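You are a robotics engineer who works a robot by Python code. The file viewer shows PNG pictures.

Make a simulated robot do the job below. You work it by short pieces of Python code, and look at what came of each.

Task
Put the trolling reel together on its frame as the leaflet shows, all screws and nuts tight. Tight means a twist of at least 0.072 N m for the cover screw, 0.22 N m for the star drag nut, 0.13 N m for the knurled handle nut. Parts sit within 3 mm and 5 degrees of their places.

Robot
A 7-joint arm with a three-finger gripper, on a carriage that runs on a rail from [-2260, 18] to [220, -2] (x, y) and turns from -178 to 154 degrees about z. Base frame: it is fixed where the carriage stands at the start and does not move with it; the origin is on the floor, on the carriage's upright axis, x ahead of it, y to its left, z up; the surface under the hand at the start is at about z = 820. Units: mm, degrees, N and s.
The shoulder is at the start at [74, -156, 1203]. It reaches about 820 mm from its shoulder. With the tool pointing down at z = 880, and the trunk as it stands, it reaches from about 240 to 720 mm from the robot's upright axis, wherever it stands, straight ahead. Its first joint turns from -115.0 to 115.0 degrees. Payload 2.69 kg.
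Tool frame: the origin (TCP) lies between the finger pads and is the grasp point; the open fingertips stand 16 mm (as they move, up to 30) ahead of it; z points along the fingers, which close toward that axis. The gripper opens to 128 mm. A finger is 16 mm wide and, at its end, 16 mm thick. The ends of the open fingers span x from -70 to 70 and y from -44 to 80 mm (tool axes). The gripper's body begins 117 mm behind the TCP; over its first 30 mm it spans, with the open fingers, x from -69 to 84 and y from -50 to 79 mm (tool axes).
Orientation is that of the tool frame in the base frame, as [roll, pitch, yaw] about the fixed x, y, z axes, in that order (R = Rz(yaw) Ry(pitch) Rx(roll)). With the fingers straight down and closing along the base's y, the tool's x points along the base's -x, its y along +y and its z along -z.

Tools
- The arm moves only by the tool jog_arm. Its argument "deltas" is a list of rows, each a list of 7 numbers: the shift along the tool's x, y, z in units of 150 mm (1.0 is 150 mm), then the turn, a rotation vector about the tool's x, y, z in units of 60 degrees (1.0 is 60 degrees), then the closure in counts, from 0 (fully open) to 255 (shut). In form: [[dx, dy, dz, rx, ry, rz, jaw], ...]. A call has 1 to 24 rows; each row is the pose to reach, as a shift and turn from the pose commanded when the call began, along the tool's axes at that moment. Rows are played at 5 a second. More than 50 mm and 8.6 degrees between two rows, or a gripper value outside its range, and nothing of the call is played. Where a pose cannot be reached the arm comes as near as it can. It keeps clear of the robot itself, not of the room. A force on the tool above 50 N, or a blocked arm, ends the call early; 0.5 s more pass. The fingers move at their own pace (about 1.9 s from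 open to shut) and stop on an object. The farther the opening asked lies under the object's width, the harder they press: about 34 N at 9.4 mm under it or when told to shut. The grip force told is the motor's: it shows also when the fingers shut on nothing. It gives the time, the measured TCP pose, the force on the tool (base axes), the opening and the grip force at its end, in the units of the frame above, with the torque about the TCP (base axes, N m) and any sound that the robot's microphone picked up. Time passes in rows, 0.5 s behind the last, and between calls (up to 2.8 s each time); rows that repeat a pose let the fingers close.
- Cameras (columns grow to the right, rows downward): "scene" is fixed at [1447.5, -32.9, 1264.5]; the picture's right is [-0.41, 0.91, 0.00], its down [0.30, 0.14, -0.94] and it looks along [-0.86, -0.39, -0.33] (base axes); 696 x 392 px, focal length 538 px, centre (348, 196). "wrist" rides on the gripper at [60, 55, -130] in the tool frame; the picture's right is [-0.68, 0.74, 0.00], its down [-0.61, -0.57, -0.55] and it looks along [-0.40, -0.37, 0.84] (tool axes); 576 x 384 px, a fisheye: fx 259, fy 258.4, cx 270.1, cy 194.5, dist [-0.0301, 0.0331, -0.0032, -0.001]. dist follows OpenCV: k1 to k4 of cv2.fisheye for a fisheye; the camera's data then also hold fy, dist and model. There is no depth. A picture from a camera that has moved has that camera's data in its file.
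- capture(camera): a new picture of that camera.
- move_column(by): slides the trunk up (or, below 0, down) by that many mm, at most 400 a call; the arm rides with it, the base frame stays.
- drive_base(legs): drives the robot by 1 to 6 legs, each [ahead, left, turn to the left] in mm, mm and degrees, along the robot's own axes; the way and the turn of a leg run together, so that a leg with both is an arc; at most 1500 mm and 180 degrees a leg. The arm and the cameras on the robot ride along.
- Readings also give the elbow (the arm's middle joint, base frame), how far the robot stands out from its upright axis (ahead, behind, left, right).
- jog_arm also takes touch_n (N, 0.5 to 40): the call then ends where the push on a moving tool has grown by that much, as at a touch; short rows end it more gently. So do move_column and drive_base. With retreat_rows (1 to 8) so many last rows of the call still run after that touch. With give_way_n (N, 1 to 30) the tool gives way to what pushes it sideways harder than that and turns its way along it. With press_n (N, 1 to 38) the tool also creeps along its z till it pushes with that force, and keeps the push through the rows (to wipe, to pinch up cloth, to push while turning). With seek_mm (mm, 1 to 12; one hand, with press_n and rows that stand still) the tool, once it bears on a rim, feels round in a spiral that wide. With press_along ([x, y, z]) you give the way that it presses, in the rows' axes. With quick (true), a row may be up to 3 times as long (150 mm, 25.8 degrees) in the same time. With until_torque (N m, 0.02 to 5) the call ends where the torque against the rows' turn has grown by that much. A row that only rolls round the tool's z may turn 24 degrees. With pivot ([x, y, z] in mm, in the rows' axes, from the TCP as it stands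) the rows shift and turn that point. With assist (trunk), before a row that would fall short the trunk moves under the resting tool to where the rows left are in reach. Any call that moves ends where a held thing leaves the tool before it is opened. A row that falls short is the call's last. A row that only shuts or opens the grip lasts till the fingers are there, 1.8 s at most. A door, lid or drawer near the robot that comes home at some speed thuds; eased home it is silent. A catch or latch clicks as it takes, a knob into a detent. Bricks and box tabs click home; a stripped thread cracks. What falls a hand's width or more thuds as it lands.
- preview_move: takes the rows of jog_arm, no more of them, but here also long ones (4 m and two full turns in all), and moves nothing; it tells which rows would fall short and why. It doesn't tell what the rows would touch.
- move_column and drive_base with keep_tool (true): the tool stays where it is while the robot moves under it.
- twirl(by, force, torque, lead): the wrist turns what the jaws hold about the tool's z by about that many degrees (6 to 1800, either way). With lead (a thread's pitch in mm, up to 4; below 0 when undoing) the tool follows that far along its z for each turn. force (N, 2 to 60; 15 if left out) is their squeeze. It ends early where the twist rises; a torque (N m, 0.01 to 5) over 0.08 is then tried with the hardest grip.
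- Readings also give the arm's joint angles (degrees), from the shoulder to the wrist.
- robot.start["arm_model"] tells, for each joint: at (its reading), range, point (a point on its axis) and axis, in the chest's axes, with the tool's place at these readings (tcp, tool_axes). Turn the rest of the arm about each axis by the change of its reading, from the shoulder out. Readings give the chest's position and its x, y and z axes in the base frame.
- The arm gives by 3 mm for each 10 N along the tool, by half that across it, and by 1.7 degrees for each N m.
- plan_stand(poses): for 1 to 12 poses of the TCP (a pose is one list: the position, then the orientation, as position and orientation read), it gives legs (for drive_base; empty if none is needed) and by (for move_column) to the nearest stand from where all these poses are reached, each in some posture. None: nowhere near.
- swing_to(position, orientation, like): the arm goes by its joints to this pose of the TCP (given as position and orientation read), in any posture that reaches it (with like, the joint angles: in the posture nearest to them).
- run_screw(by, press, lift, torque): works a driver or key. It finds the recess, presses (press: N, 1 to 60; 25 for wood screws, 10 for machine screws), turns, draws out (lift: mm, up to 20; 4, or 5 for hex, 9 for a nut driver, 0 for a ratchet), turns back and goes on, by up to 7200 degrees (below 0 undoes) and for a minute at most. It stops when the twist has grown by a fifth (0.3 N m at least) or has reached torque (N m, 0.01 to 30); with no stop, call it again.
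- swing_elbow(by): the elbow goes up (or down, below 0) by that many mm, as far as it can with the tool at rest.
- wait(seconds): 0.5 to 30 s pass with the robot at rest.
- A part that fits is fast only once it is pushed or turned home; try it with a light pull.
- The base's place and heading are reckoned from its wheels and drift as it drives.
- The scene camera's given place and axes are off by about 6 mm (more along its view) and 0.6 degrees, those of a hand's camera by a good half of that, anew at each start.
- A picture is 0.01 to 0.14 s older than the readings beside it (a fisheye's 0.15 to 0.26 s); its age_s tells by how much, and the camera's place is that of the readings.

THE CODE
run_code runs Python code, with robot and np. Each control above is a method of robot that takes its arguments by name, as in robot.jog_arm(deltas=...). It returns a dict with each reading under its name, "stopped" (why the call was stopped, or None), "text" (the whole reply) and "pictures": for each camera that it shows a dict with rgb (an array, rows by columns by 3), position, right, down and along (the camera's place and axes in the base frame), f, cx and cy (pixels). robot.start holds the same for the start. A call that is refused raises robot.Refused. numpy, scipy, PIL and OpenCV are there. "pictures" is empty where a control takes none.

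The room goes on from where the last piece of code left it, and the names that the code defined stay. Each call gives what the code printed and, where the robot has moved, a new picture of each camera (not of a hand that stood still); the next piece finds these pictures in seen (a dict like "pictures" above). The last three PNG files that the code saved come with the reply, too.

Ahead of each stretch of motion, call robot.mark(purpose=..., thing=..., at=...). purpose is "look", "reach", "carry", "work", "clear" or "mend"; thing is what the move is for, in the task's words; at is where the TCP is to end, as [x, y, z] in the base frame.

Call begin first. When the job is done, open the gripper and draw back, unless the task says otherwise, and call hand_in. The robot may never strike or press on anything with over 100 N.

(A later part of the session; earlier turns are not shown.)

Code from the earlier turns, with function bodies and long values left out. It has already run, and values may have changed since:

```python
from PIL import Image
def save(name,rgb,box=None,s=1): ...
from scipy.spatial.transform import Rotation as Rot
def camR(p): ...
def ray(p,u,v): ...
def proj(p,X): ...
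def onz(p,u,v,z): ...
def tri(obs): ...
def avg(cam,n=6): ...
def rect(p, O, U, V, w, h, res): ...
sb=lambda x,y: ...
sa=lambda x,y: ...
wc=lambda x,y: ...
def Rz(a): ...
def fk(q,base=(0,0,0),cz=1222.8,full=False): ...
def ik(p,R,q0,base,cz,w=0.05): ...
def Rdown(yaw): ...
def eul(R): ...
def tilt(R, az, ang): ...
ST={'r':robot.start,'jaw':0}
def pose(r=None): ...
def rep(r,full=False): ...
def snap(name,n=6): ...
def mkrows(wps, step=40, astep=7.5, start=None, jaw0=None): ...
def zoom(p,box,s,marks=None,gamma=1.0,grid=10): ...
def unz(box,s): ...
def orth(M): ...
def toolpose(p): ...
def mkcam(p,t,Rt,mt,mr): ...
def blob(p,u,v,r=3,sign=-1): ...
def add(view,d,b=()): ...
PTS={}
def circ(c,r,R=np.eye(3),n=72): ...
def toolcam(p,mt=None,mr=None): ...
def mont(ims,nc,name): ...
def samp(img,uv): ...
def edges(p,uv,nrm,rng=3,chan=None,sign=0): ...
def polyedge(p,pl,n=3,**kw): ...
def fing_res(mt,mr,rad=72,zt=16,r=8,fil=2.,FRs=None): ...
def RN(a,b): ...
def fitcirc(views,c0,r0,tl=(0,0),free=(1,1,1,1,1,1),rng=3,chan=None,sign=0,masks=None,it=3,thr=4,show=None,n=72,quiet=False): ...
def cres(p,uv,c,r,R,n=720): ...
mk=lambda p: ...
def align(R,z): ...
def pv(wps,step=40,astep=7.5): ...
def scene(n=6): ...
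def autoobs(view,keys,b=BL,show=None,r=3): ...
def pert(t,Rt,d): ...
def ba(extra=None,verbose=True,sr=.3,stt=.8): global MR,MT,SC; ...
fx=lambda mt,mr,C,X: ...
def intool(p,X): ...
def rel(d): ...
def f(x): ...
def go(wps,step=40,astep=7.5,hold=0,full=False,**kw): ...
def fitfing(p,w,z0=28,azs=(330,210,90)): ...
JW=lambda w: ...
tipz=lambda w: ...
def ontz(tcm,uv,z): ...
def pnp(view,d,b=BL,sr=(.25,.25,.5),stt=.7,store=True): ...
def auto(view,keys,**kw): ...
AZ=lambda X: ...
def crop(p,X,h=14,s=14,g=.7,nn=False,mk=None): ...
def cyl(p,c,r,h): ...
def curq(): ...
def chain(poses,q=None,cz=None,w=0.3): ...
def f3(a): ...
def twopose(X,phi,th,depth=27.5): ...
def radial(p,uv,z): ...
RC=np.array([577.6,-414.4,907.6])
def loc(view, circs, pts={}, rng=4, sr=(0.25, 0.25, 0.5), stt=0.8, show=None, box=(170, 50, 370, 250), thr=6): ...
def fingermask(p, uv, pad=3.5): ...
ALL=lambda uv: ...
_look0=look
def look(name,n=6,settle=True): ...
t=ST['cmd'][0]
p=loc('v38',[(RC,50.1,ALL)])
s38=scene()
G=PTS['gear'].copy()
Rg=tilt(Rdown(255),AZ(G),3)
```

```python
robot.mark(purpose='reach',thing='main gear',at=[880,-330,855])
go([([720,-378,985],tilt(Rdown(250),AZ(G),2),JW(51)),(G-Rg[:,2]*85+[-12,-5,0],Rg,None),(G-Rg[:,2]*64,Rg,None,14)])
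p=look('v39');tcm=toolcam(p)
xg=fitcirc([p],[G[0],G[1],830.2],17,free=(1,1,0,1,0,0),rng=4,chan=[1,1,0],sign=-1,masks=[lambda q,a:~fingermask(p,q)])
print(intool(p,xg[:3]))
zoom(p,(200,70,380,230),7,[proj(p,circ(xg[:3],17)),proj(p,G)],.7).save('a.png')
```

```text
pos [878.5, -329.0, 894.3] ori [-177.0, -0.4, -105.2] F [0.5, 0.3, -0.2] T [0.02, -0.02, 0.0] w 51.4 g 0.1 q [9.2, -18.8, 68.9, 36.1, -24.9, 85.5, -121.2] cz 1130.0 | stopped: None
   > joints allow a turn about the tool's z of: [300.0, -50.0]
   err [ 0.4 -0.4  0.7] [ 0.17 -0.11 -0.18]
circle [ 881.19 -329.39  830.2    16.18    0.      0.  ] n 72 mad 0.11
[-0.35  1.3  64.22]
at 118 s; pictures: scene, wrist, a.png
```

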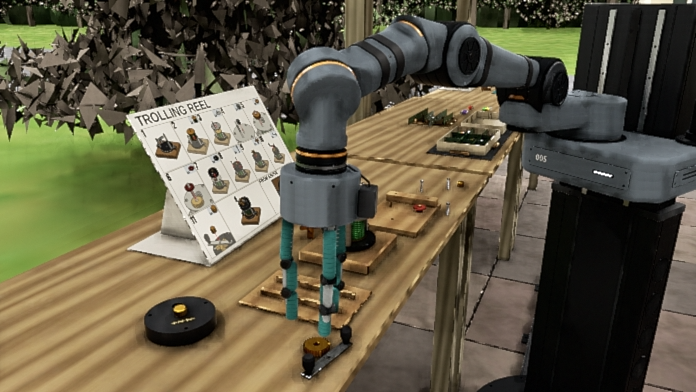

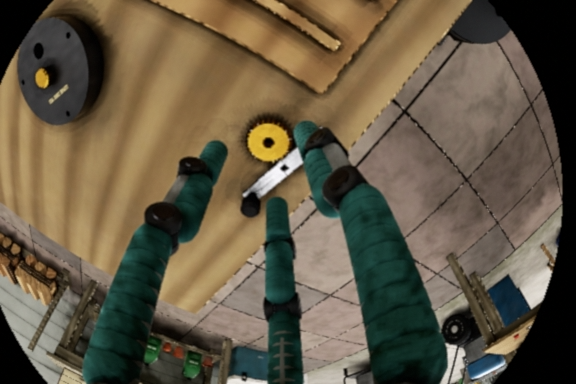

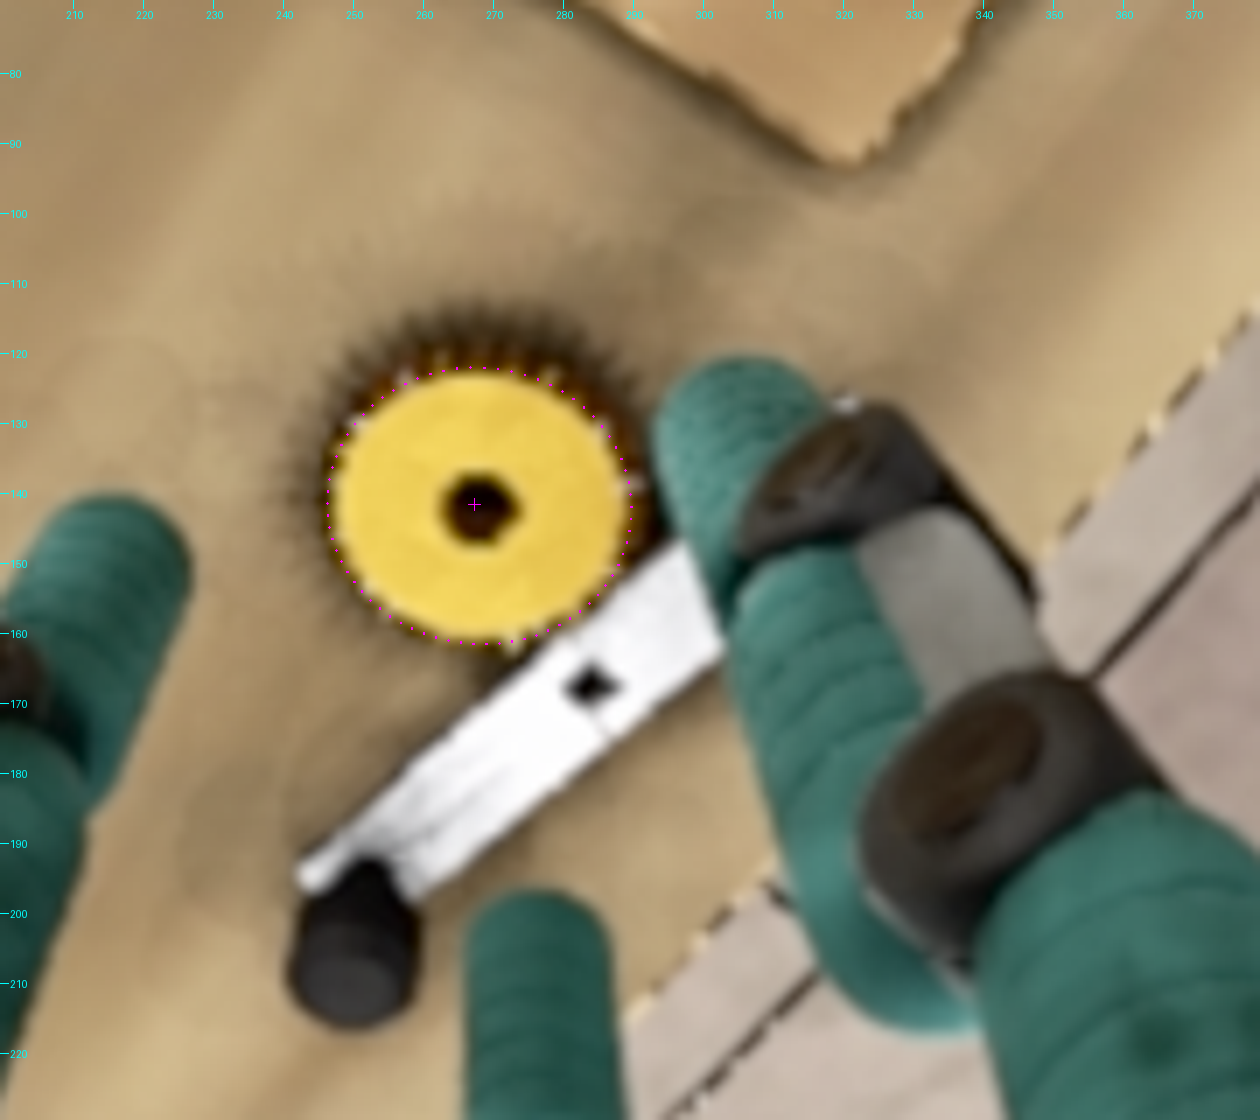

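```python
d=intool(p,xg[:3]-[0,0,3]);print(d)
go([(rel([d[0],d[1],d[2]-40]),None,None,9),(rel([d[0],d[1],d[2]-27]),None,None,3.3)],touch_n=2)
p=look('v40');tcm=toolcam(p)
xg=fitcirc([p],[G[0],G[1],830.2],16.2,free=(1,1,0,1,0,0),rng=3,chan=[1,1,0],sign=-1,masks=[lambda q,a:~fingermask(p,q)])
print(intool(p,xg[:3]))
zoom(p,(200,90,380,250),7,[proj(p,circ(xg[:3],xg[3])),proj(tcm,[0,0,24])],.7).save('a.png')
```

```text
[-0.37  1.46 67.22]
pos [878.8, -330.8, 854.3] ori [-176.9, -0.4, -105.2] F [0.2, -0.4, 0.3] T [0.02, 0.02, 0.01] w 51.4 g 0.1 q [10.4, -20.1, 73.0, 36.9, -22.6, 79.3, -118.7] cz 1130.0 | stopped: None
   > joints allow a turn about the tool's z of: [300.0, -50.0]
   err [ 0.2 -2.   0.9] [ 0.14 -0.2  -0.18]
circle [ 881.68 -330.39  830.2    16.07    0.      0.  ] n 72 mad 0.19
[-1.58 -0.44 24.88]
at 121 s; pictures: scene, wrist, a.png
```

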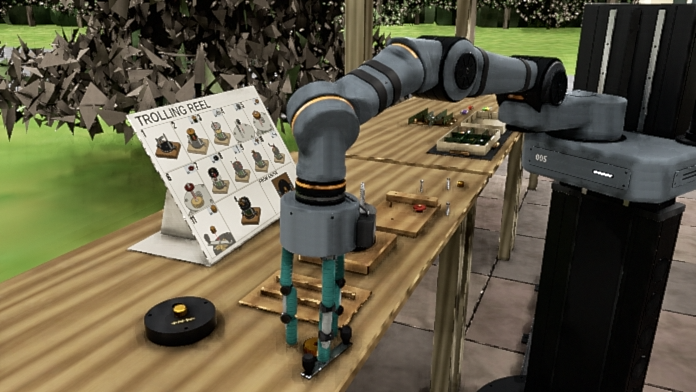

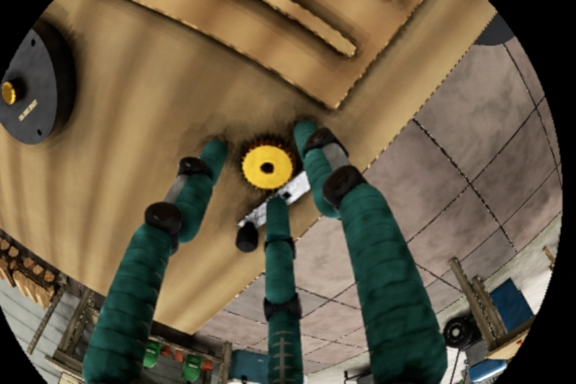

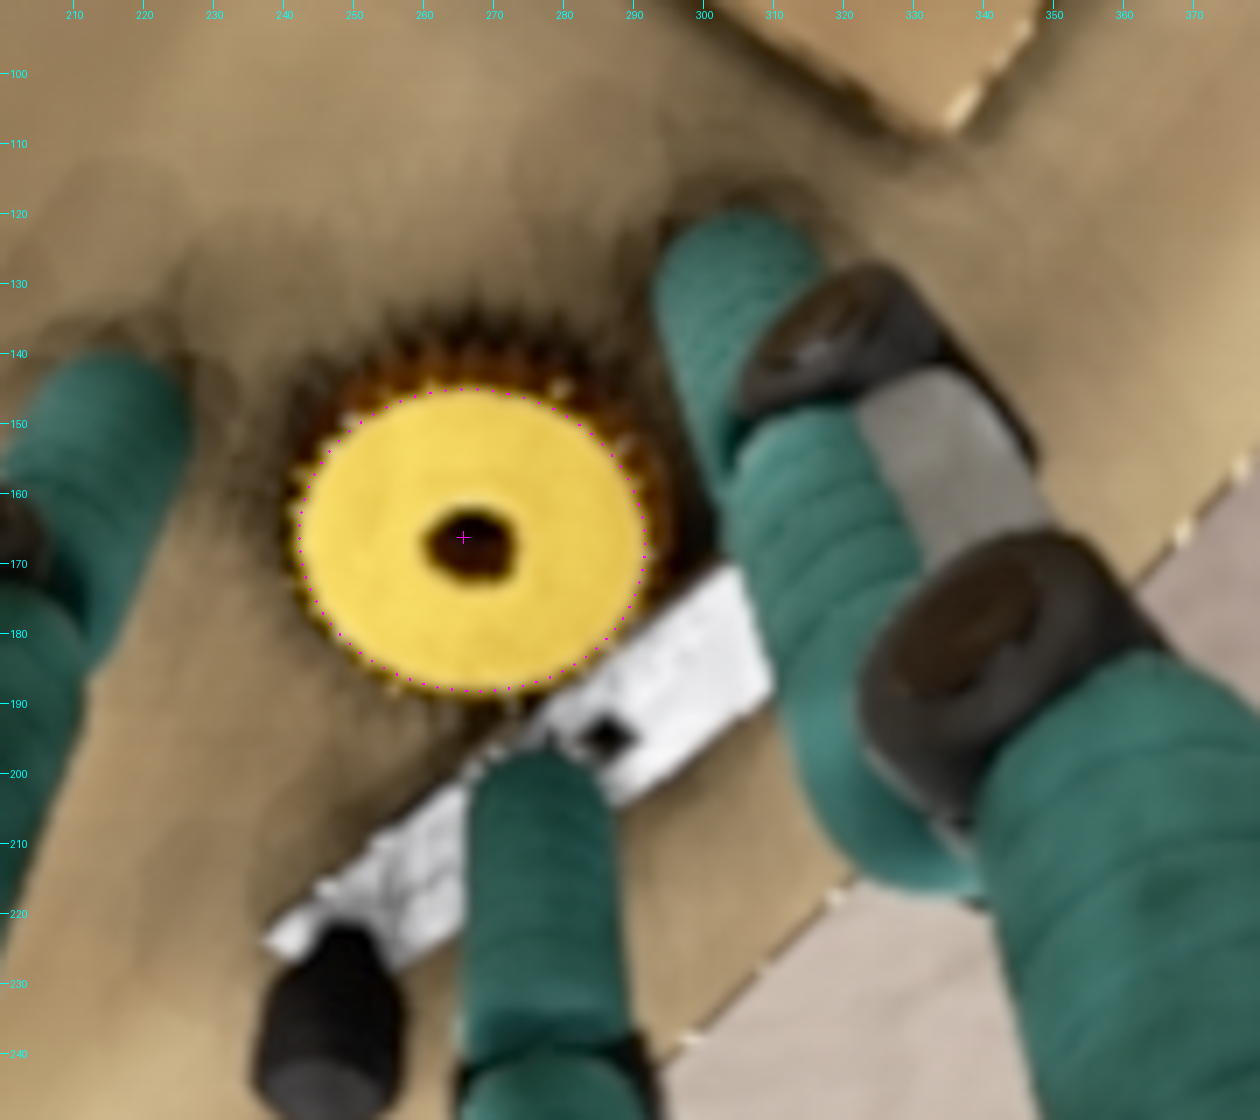

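```python
t=rel([-1.1,-.3,.4])
go([(t,None,JW(45)),(t,None,JW(40)),(t,None,JW(36)),(t,None,JW(31))],hold=2)
assert ST['r']['grasp_force']>8
DS=np.array([578.0,-389.4,964.8])
robot.mark(purpose='carry',thing='main gear',at=[578,-389,942])
go([(t+[-3,0,42],None,None,14),([760,-352,985],tilt(Rdown(270),AZ(G),1),None),([630,-380,1018],Rdown(284),None),([DS[0],DS[1],1012],Rdown(287),None,20)])
p=look('v41');tcm=toolcam(p)
p=loc('v41',[(RC,50.1,lambda q:q[:,1]<140)],show='b.png');print(intool(p,DS))
xg=fitcirc([tcm],[0,0,24.5],16.1,free=(1,1,1,0,0,0),rng=3,chan=[1,1,-1],sign=-1,masks=[lambda q,a:~fingermask(p,q,1)])
zoom(p,(200,80,340,220),9,[proj(tcm,circ(xg[:3],xg[3])),proj(p,DS),proj(p,RC+[0,0,13])],.7).save('a.png')
```

```text
pos [880.4, -330.8, 854.9] ori [-177.0, -0.4, -104.8] F [0.1, 0.6, -0.3] T [-0.01, 0.01, -0.02] w 35.7 g 13.8 q [10.0, -19.7, 73.2, 36.4, -22.7, 79.7, -119.4] cz 1130.0 | stopped: None
   > mean force: [-0.04, -0.32, 0.14]
   > joints allow a turn about the tool's z of: [300.0, -50.0]
   err [ 1.2 -3.   1.9] [ 0.17 -0.1   0.22]
pos [576.7, -389.2, 1013.0] ori [-180.0, 0.1, -73.2] F [0.8, 0.1, 0.3] T [0.01, -0.01, 0.03] w 35.7 g 13.6 q [54.0, -51.0, 21.8, 98.8, -19.1, 69.9, -160.3] cz 1127.2 | stopped: None
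   > joints allow a turn about the tool's z of: [340.0, -10.0]
   err [-1.3  0.2  1. ] [ 0.1   0.03 -0.2 ]
loc v41 true [ 577.57 -389.62 1012.63] [179.97  -0.02 -73.13] bias [ 0.03 -0.35  0.16] [-0.07 -0.    0.  ] edges [(62, np.float64(0.1))] {}
[-0.1  -0.49 47.83]
circle [-1.7  -1.76 31.61 16.1   0.    0.  ] n 47 mad 0.2
at 126 s; pictures: scene, wrist, b.png, a.png
```

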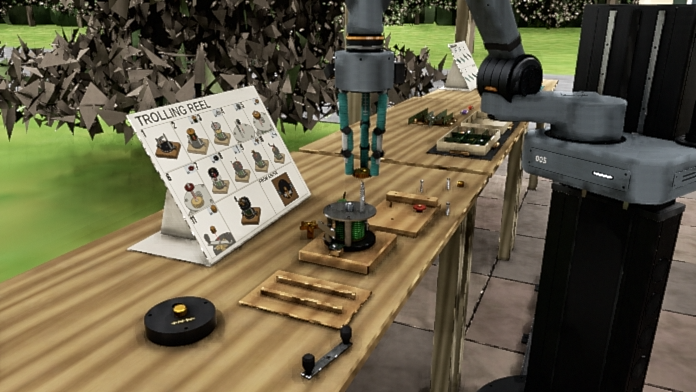

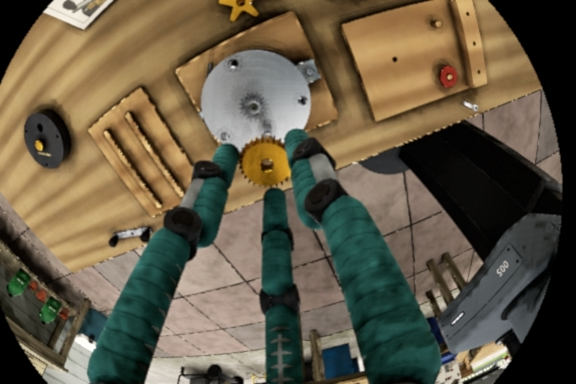

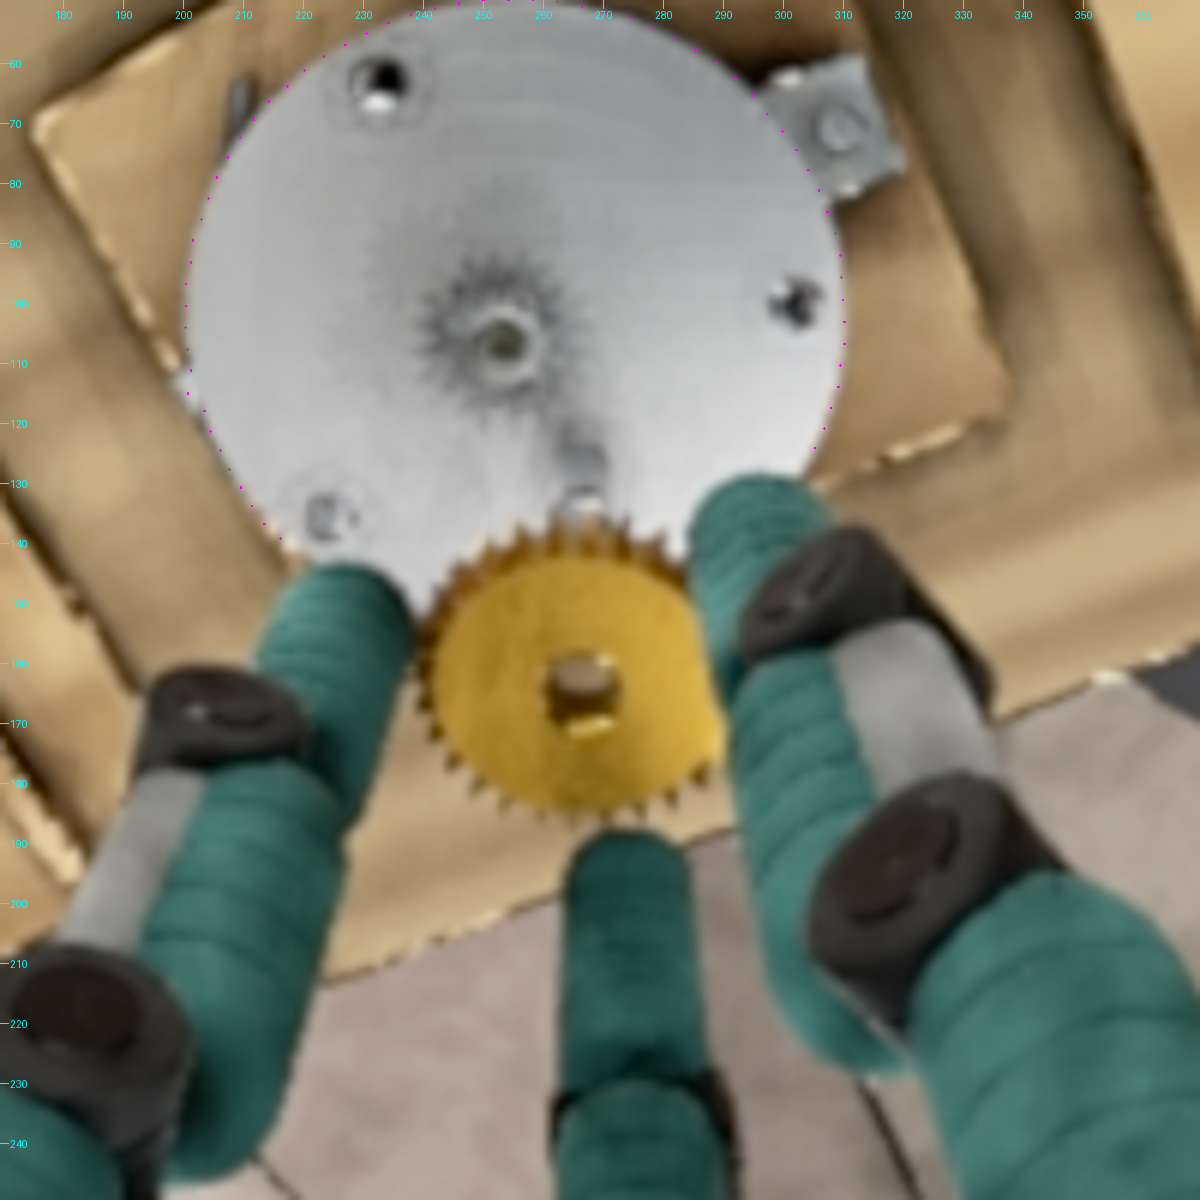

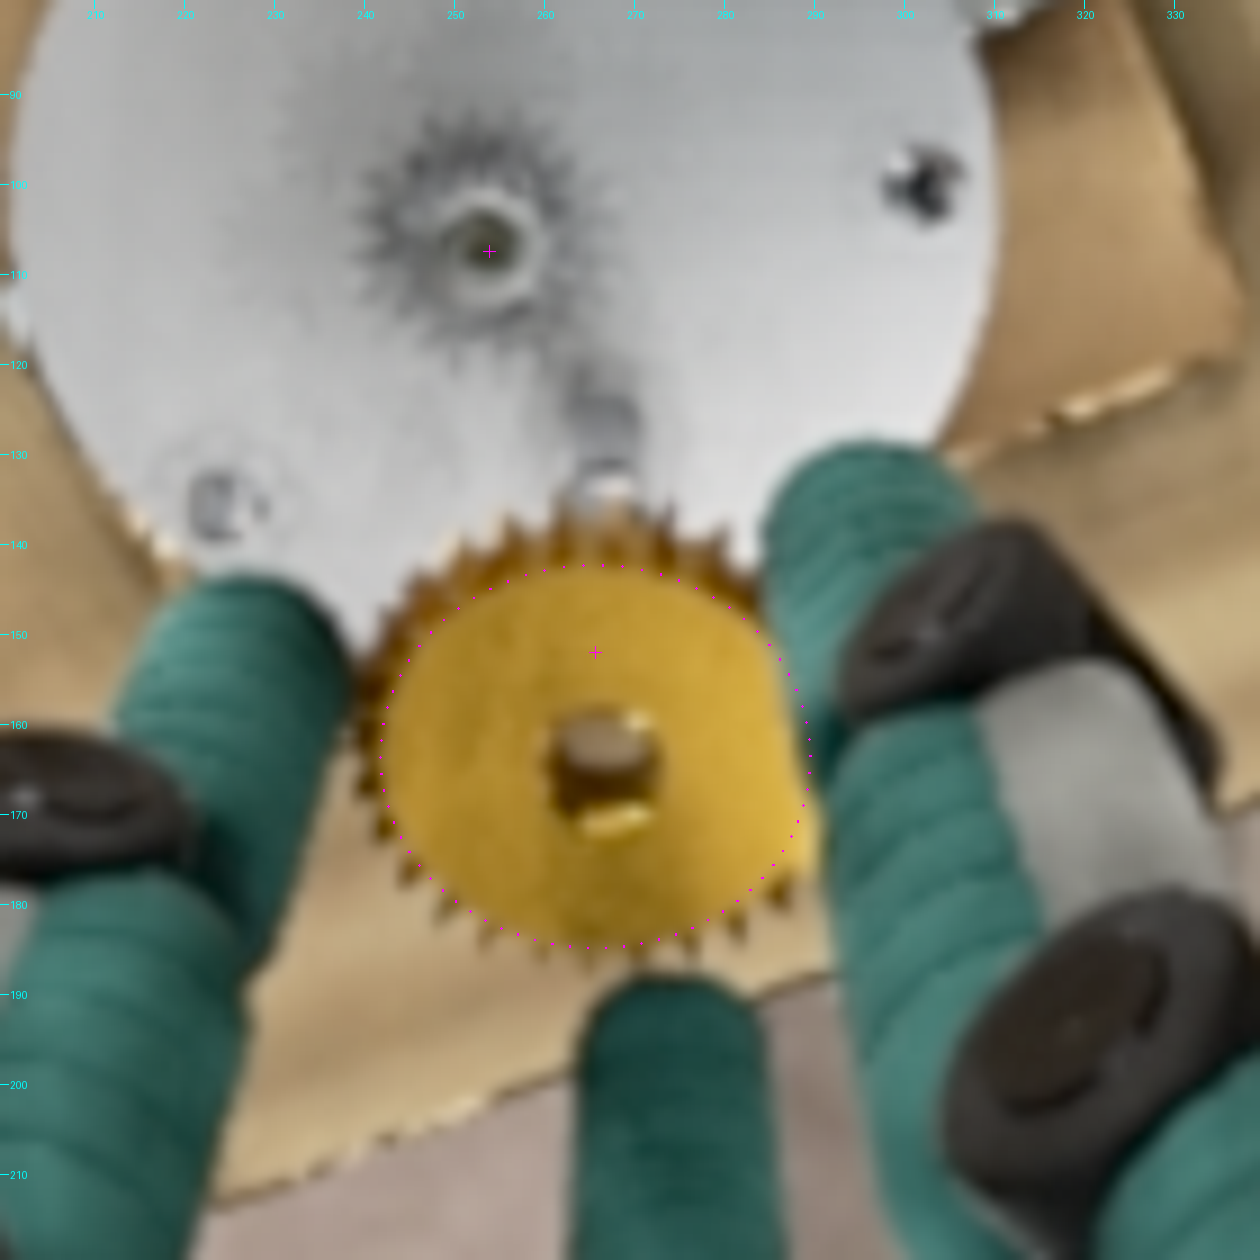

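```python
s41=scene()
def fg(x):
    return x
xg=fitcirc([tcm],[0,0,26.5],16.1,free=(1,1,0,1,1,1),rng=2,chan=[1,1,-1],sign=0,masks=[lambda q,a:~fingermask(p,q,1)],show='a.png')
xh=fitcirc([tcm],[0,0,26.5],4.4,free=(1,1,0,1,0,0),rng=2,n=24)
c=p['t']+p['Rtool']@[0,0,26.5]
zoom(s41,(335,150,390,200),18,[proj(SC,circ(c,16.1)),proj(SC,circ(c-[0,0,10],16.1)),proj(SC,DS)],.7).save('b.png')
```

```text
circle [-0.14  0.12 26.5  15.94 -3.26  0.85] n 48 mad 0.17
circle [ 0.02  0.77 26.5   4.4   0.    0.  ] n 24 mad 0.15
at 126 s; pictures: a.png, b.png
```

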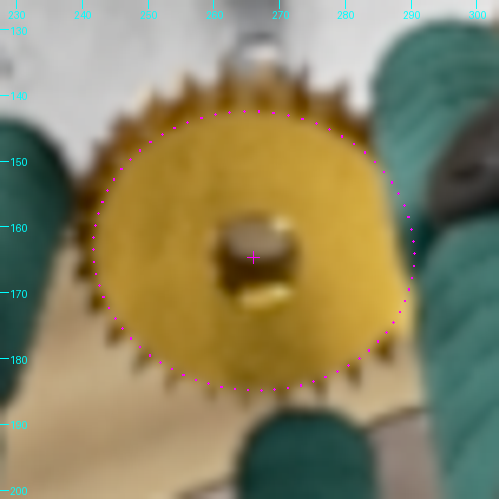

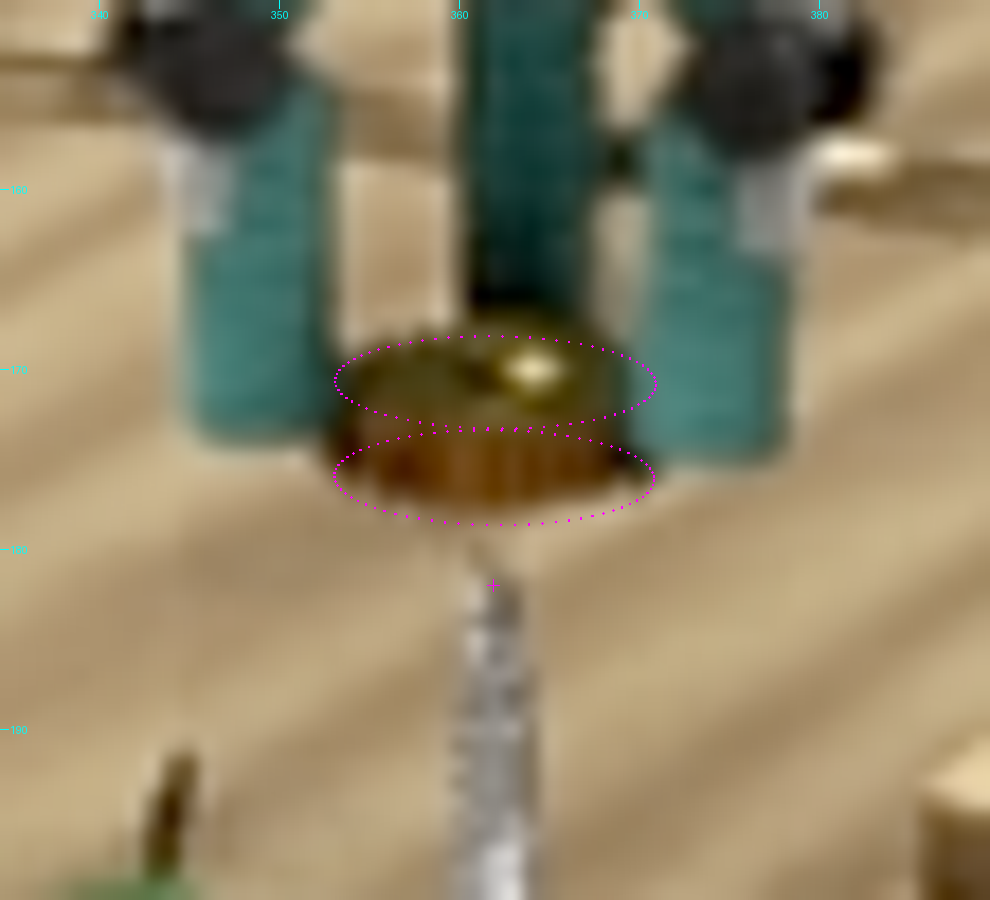

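```python
n=Rg.T@[0,0,-1];print(n*57.3,RN(*xg[4:])[:,2]*57.3);n=(n+RN(*xg[4:])[:,2])/2;n/=np.linalg.norm(n)
GC=np.array([0,0.2,30.]) # gear's middle in the hand
def level(R,n):
    a=np.cross(R@n,[0,0,-1.]);s=np.linalg.norm(a);return Rot.from_rotvec(a/s*np.arcsin(s)).as_matrix()@R
Rl=level(ST['cmd'][1],n);off=p['t']-ST['cmd'][0];print(off)
def gpose(z,R=None):
    R=Rl if R is None else R
    return np.array([DS[0],DS[1],z])-R@GC-off*[1,1,0]
go([(gpose(972),Rl,None,4),(gpose(935),None,None,2.2)],touch_n=4)
p=look('v42');p=loc('v42',[(RC,50.1,lambda q:q[:,1]<160)]);print('gear at',p['t']+p['Rtool']@GC)
zoom(p,(200,80,340,220),9,[proj(p,DS),proj(p,RC+[0,0,13])],.7).save('a.png')
```

```text
[-0.59  2.94 57.22] [ 0.85  3.26 57.2 ]
[-0.43 -0.22  0.63]
pos [577.8, -391.4, 990.2] ori [-177.1, 0.0, -72.7] F [-1.0, 1.0, 0.2] T [0.05, 0.02, 0.01] w 35.7 g 13.5 q [56.5, -52.3, 23.4, 102.3, -13.5, 61.5, -161.1] cz 1127.1 | stopped: stopped in row 11: the force on the tool changed by as much as was asked; the commanded pose now lies on the row's line, as far along as the tool got
   > joints allow a turn about the tool's z of: [350.0, -10.0]
   > stopped in row 11: the force on the tool changed by as much as was asked; the commanded pose now lies on the row's line, as far along as the tool got
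   err [ 0.7 -1.7  0. ] [-0.18  0.15  0.3 ]
loc v42 true [ 578.05 -390.88  990.15] [-177.12    0.14  -72.74] bias [-0.48  0.03 -0.13] [ 0.01  0.09 -0.02] edges [(59, np.float64(0.1))] {}
gear at [ 579.28 -390.42  960.18]
at 129 s; pictures: scene, wrist, a.png
```

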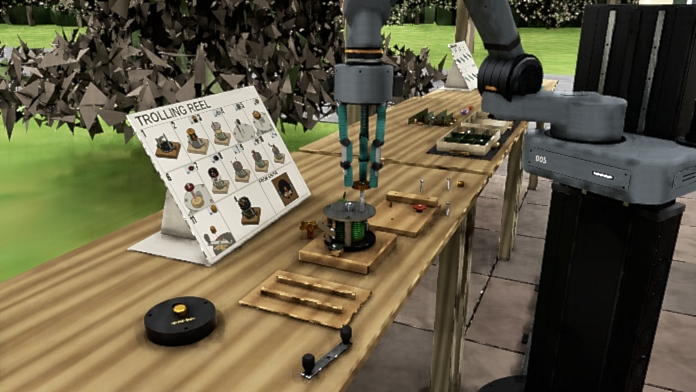

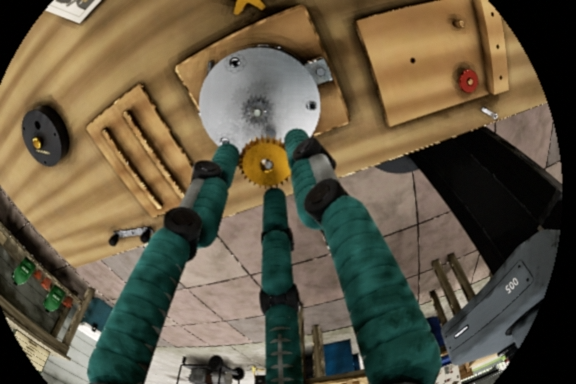

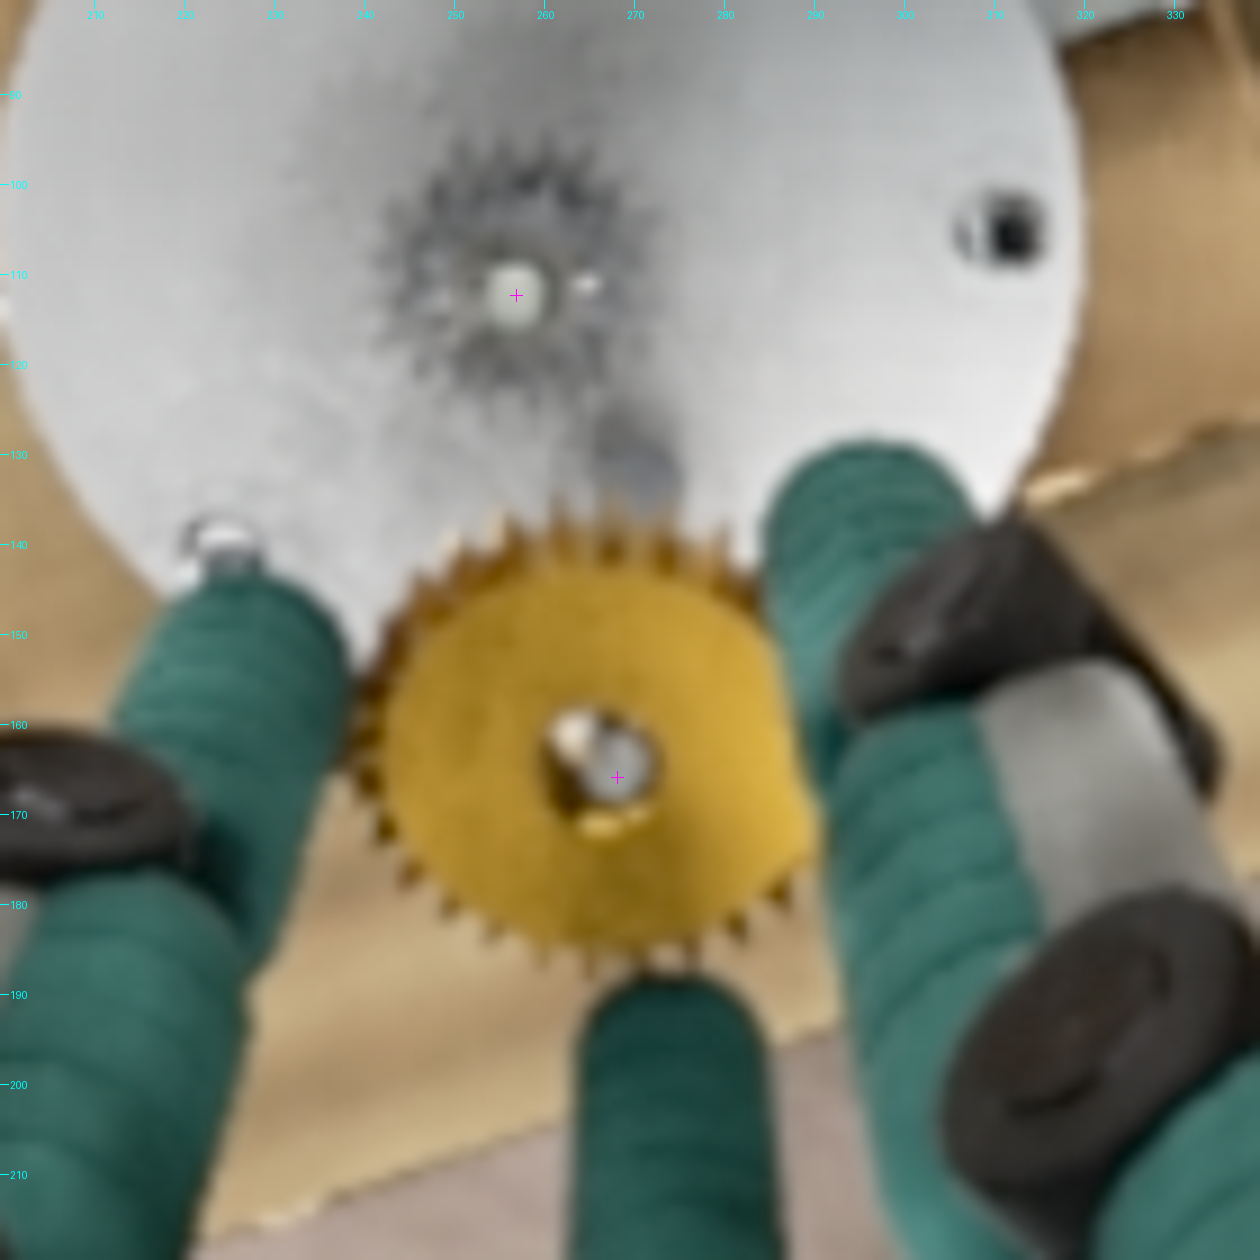

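```python
t=ST['cmd'][0]+[-1.2,.9,0]
go([(t,None,None)],step=.6,hold=13,press_n=4)
p=look('v43');p=loc('v43',[(RC,50.1,lambda q:q[:,1]<175)]);print('gear at',p['t']+p['Rtool']@GC)
zoom(p,(200,80,340,220),9,[proj(p,DS),proj(p,RC+[0,0,13])],.7).save('a.png')
```

```text
pos [576.3, -390.3, 979.3] ori [-177.1, 0.1, -72.7] F [-1.5, 2.6, 1.2] T [0.1, 0.03, 0.01] w 35.7 g 14.1 q [56.9, -52.7, 24.4, 103.4, -12.7, 59.1, -160.4] cz 1127.2 | stopped: None
   > mean force: [-1.28, 1.26, 0.33]
   > joints allow a turn about the tool's z of: [350.0, -10.0]
   err [-0.2 -1.8  1.2] [-0.09  0.18  0.3 ]
loc v43 true [ 577.35 -390.35  979.99] [-176.99    0.18  -72.7 ] bias [ 0.41  0.39 -0.28] [ 0.08 -0.06  0.03] edges [(61, np.float64(0.09))] {}
gear at [ 578.64 -389.85  950.02]
at 133 s; pictures: scene, wrist, a.png
```

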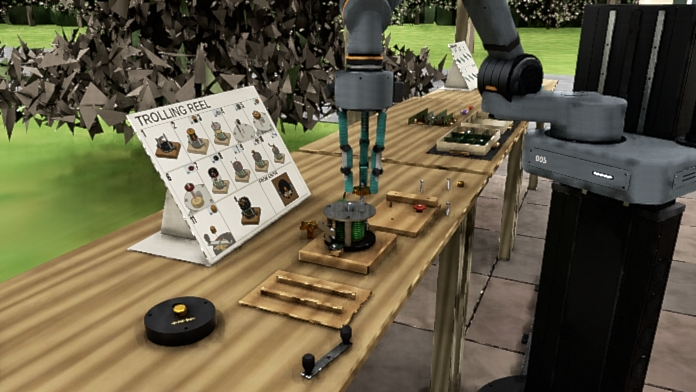

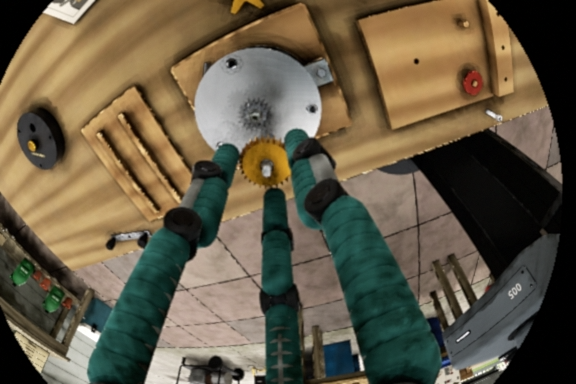

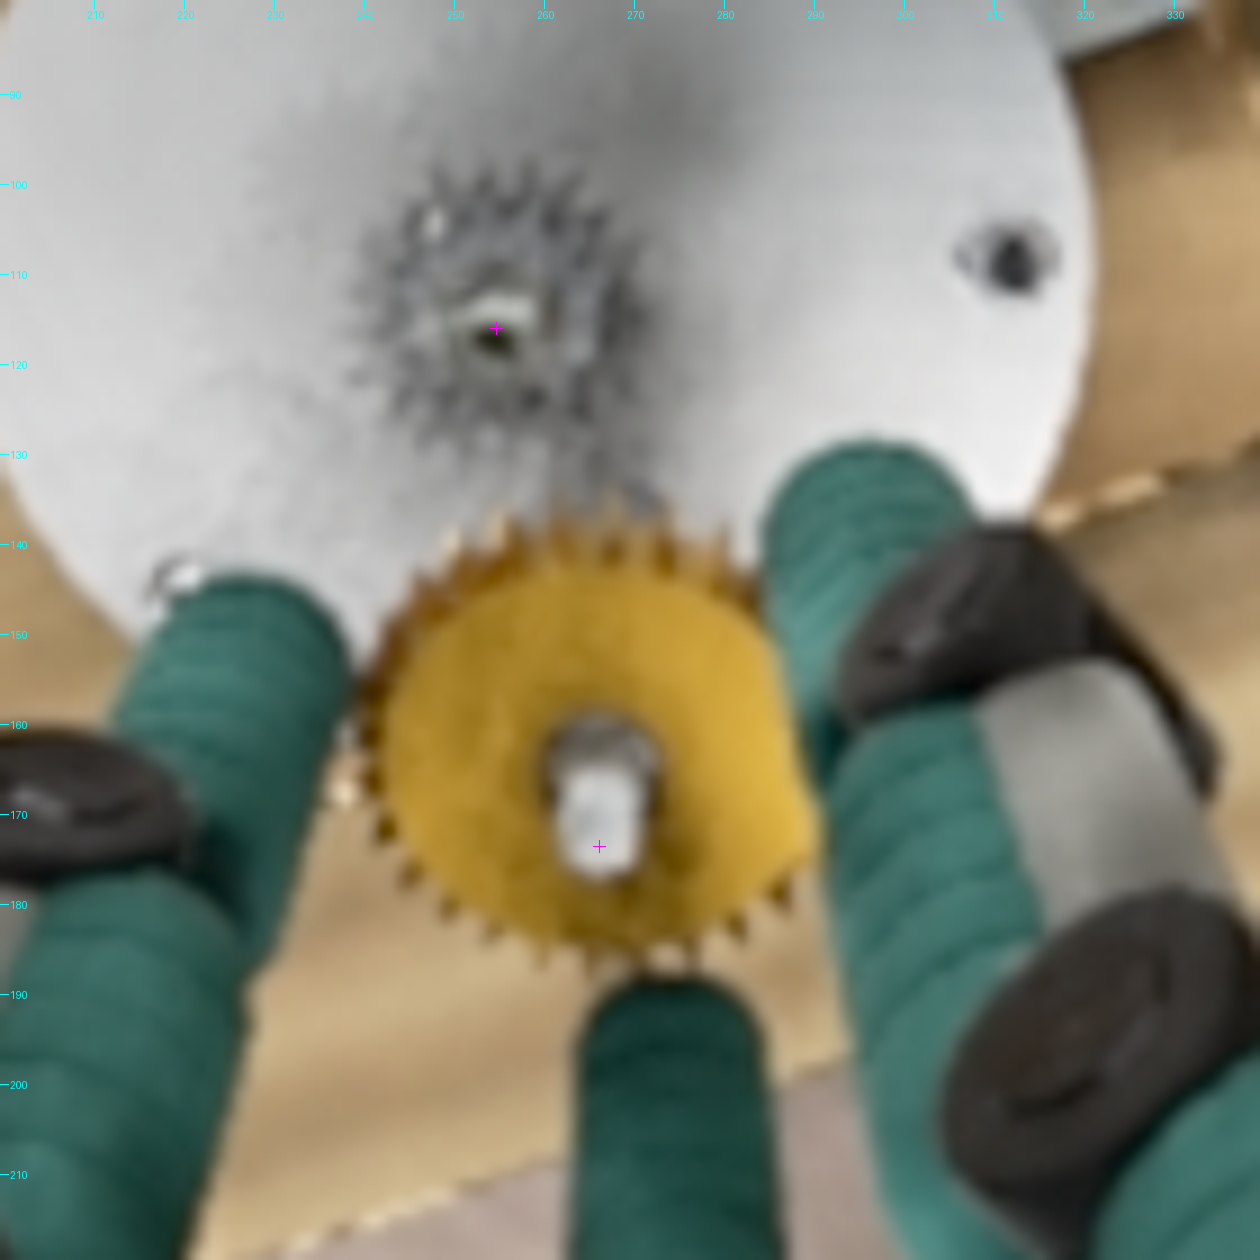

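```python
import inspect
p=look('g1',settle=False)
Image.fromarray(np.clip(p['rgb'],0,255).astype('uint8')).resize((1152,768),Image.BICUBIC).save('a.png')
s=scene()
print(type(s))
print(Rl, GC, DS, RC)
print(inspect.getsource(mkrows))
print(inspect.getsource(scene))
```

```text
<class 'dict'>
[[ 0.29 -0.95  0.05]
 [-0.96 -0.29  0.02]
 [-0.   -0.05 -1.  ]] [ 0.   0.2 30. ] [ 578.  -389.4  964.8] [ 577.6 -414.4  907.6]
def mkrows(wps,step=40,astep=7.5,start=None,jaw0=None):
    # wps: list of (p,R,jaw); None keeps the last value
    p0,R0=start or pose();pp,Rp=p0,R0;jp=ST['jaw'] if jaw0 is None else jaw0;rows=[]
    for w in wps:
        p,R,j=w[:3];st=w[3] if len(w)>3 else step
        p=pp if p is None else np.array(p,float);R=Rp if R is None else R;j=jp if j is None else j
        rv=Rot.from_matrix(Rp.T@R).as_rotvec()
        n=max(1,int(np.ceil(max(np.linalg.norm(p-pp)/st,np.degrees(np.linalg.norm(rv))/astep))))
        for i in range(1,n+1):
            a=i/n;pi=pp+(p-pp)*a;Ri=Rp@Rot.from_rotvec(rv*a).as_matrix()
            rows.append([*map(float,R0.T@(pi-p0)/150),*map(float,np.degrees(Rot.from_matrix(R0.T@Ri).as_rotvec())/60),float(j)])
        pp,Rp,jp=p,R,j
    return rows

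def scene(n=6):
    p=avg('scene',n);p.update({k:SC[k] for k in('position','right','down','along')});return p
at 133 s; pictures: a.png
```

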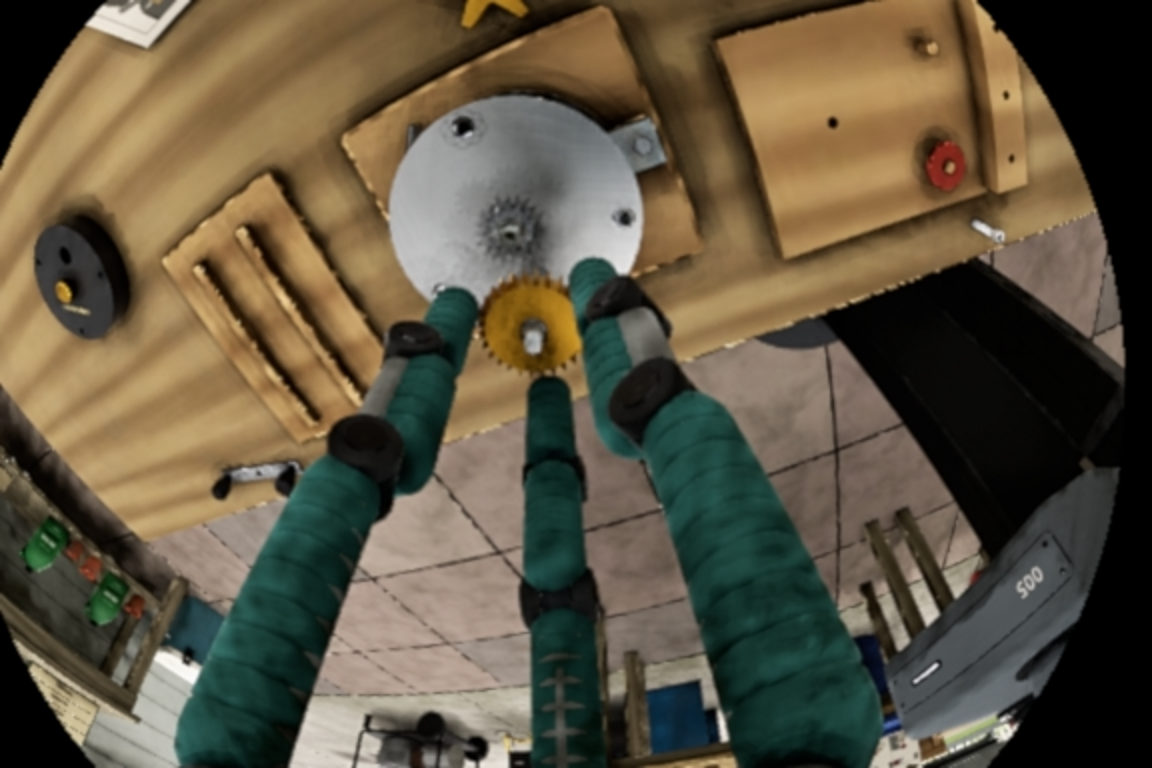

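```python
p0,R0=ST['cmd']
robot.mark(purpose='carry',thing='main gear',at=[576,-390,942])
r=go([(p0+[-0.4,0.5,-3],None,None,3),(p0+[-0.4,0.5,-22],None,None,5),(p0+[-0.4,0.5,-37],None,None,2)],touch_n=4)
print(ST['cmd'][0])
```

```text
pos [576.7, -390.6, 943.3] ori [-176.8, 0.4, -72.8] F [-3.7, 1.0, 0.2] T [0.0, 0.07, -0.01] w 35.7 g 13.4 q [57.9, -53.9, 28.7, 106.3, -9.4, 50.5, -158.4] cz 1127.9 | stopped: None
   > joints allow a turn about the tool's z of: [350.0, -10.0]
   err [ 0.6 -2.6  2.2] [ 0.29 -0.01  0.2 ]
[ 576.1  -388.04  941.14]
at 137 s; pictures: scene, wrist
```

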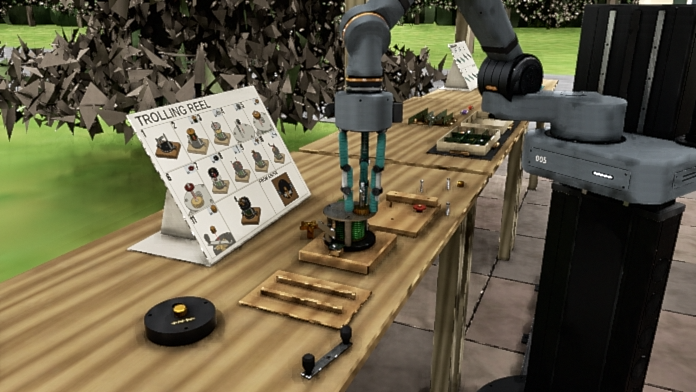

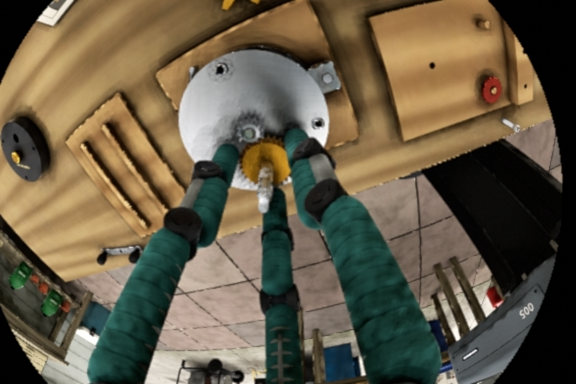

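```python
p0,R0=ST['cmd']
robot.mark(purpose='work',thing='main gear',at=[576,-390,941])
r=go([(p0+[-0.7,0.2,0],None,None)],hold=6,press_n=5,press_along=list(map(float,R0.T@np.array([0,0,-1.]))))
p=look('g2')
zoom(p,(190,80,340,230),6,[],.8).save('a.png')
s=scene();zoom(s,(300,160,400,260),8,[],.7).save('b.png')
```

```text
pos [576.7, -390.4, 942.8] ori [-176.8, 0.0, -72.8] F [-1.9, -0.8, 4.7] T [-0.09, 0.11, -0.02] w 35.7 g 13.5 q [57.9, -54.1, 28.7, 106.6, -9.5, 49.9, -157.9] cz 1127.9 | stopped: None
   > mean force: [-2.74, -0.19, 3.99]
   > joints allow a turn about the tool's z of: [350.0, -10.0]
   err [ 1.3 -2.6  1.5] [-0.1  -0.13  0.2 ]
at 139 s; pictures: scene, wrist, a.png, b.png
```

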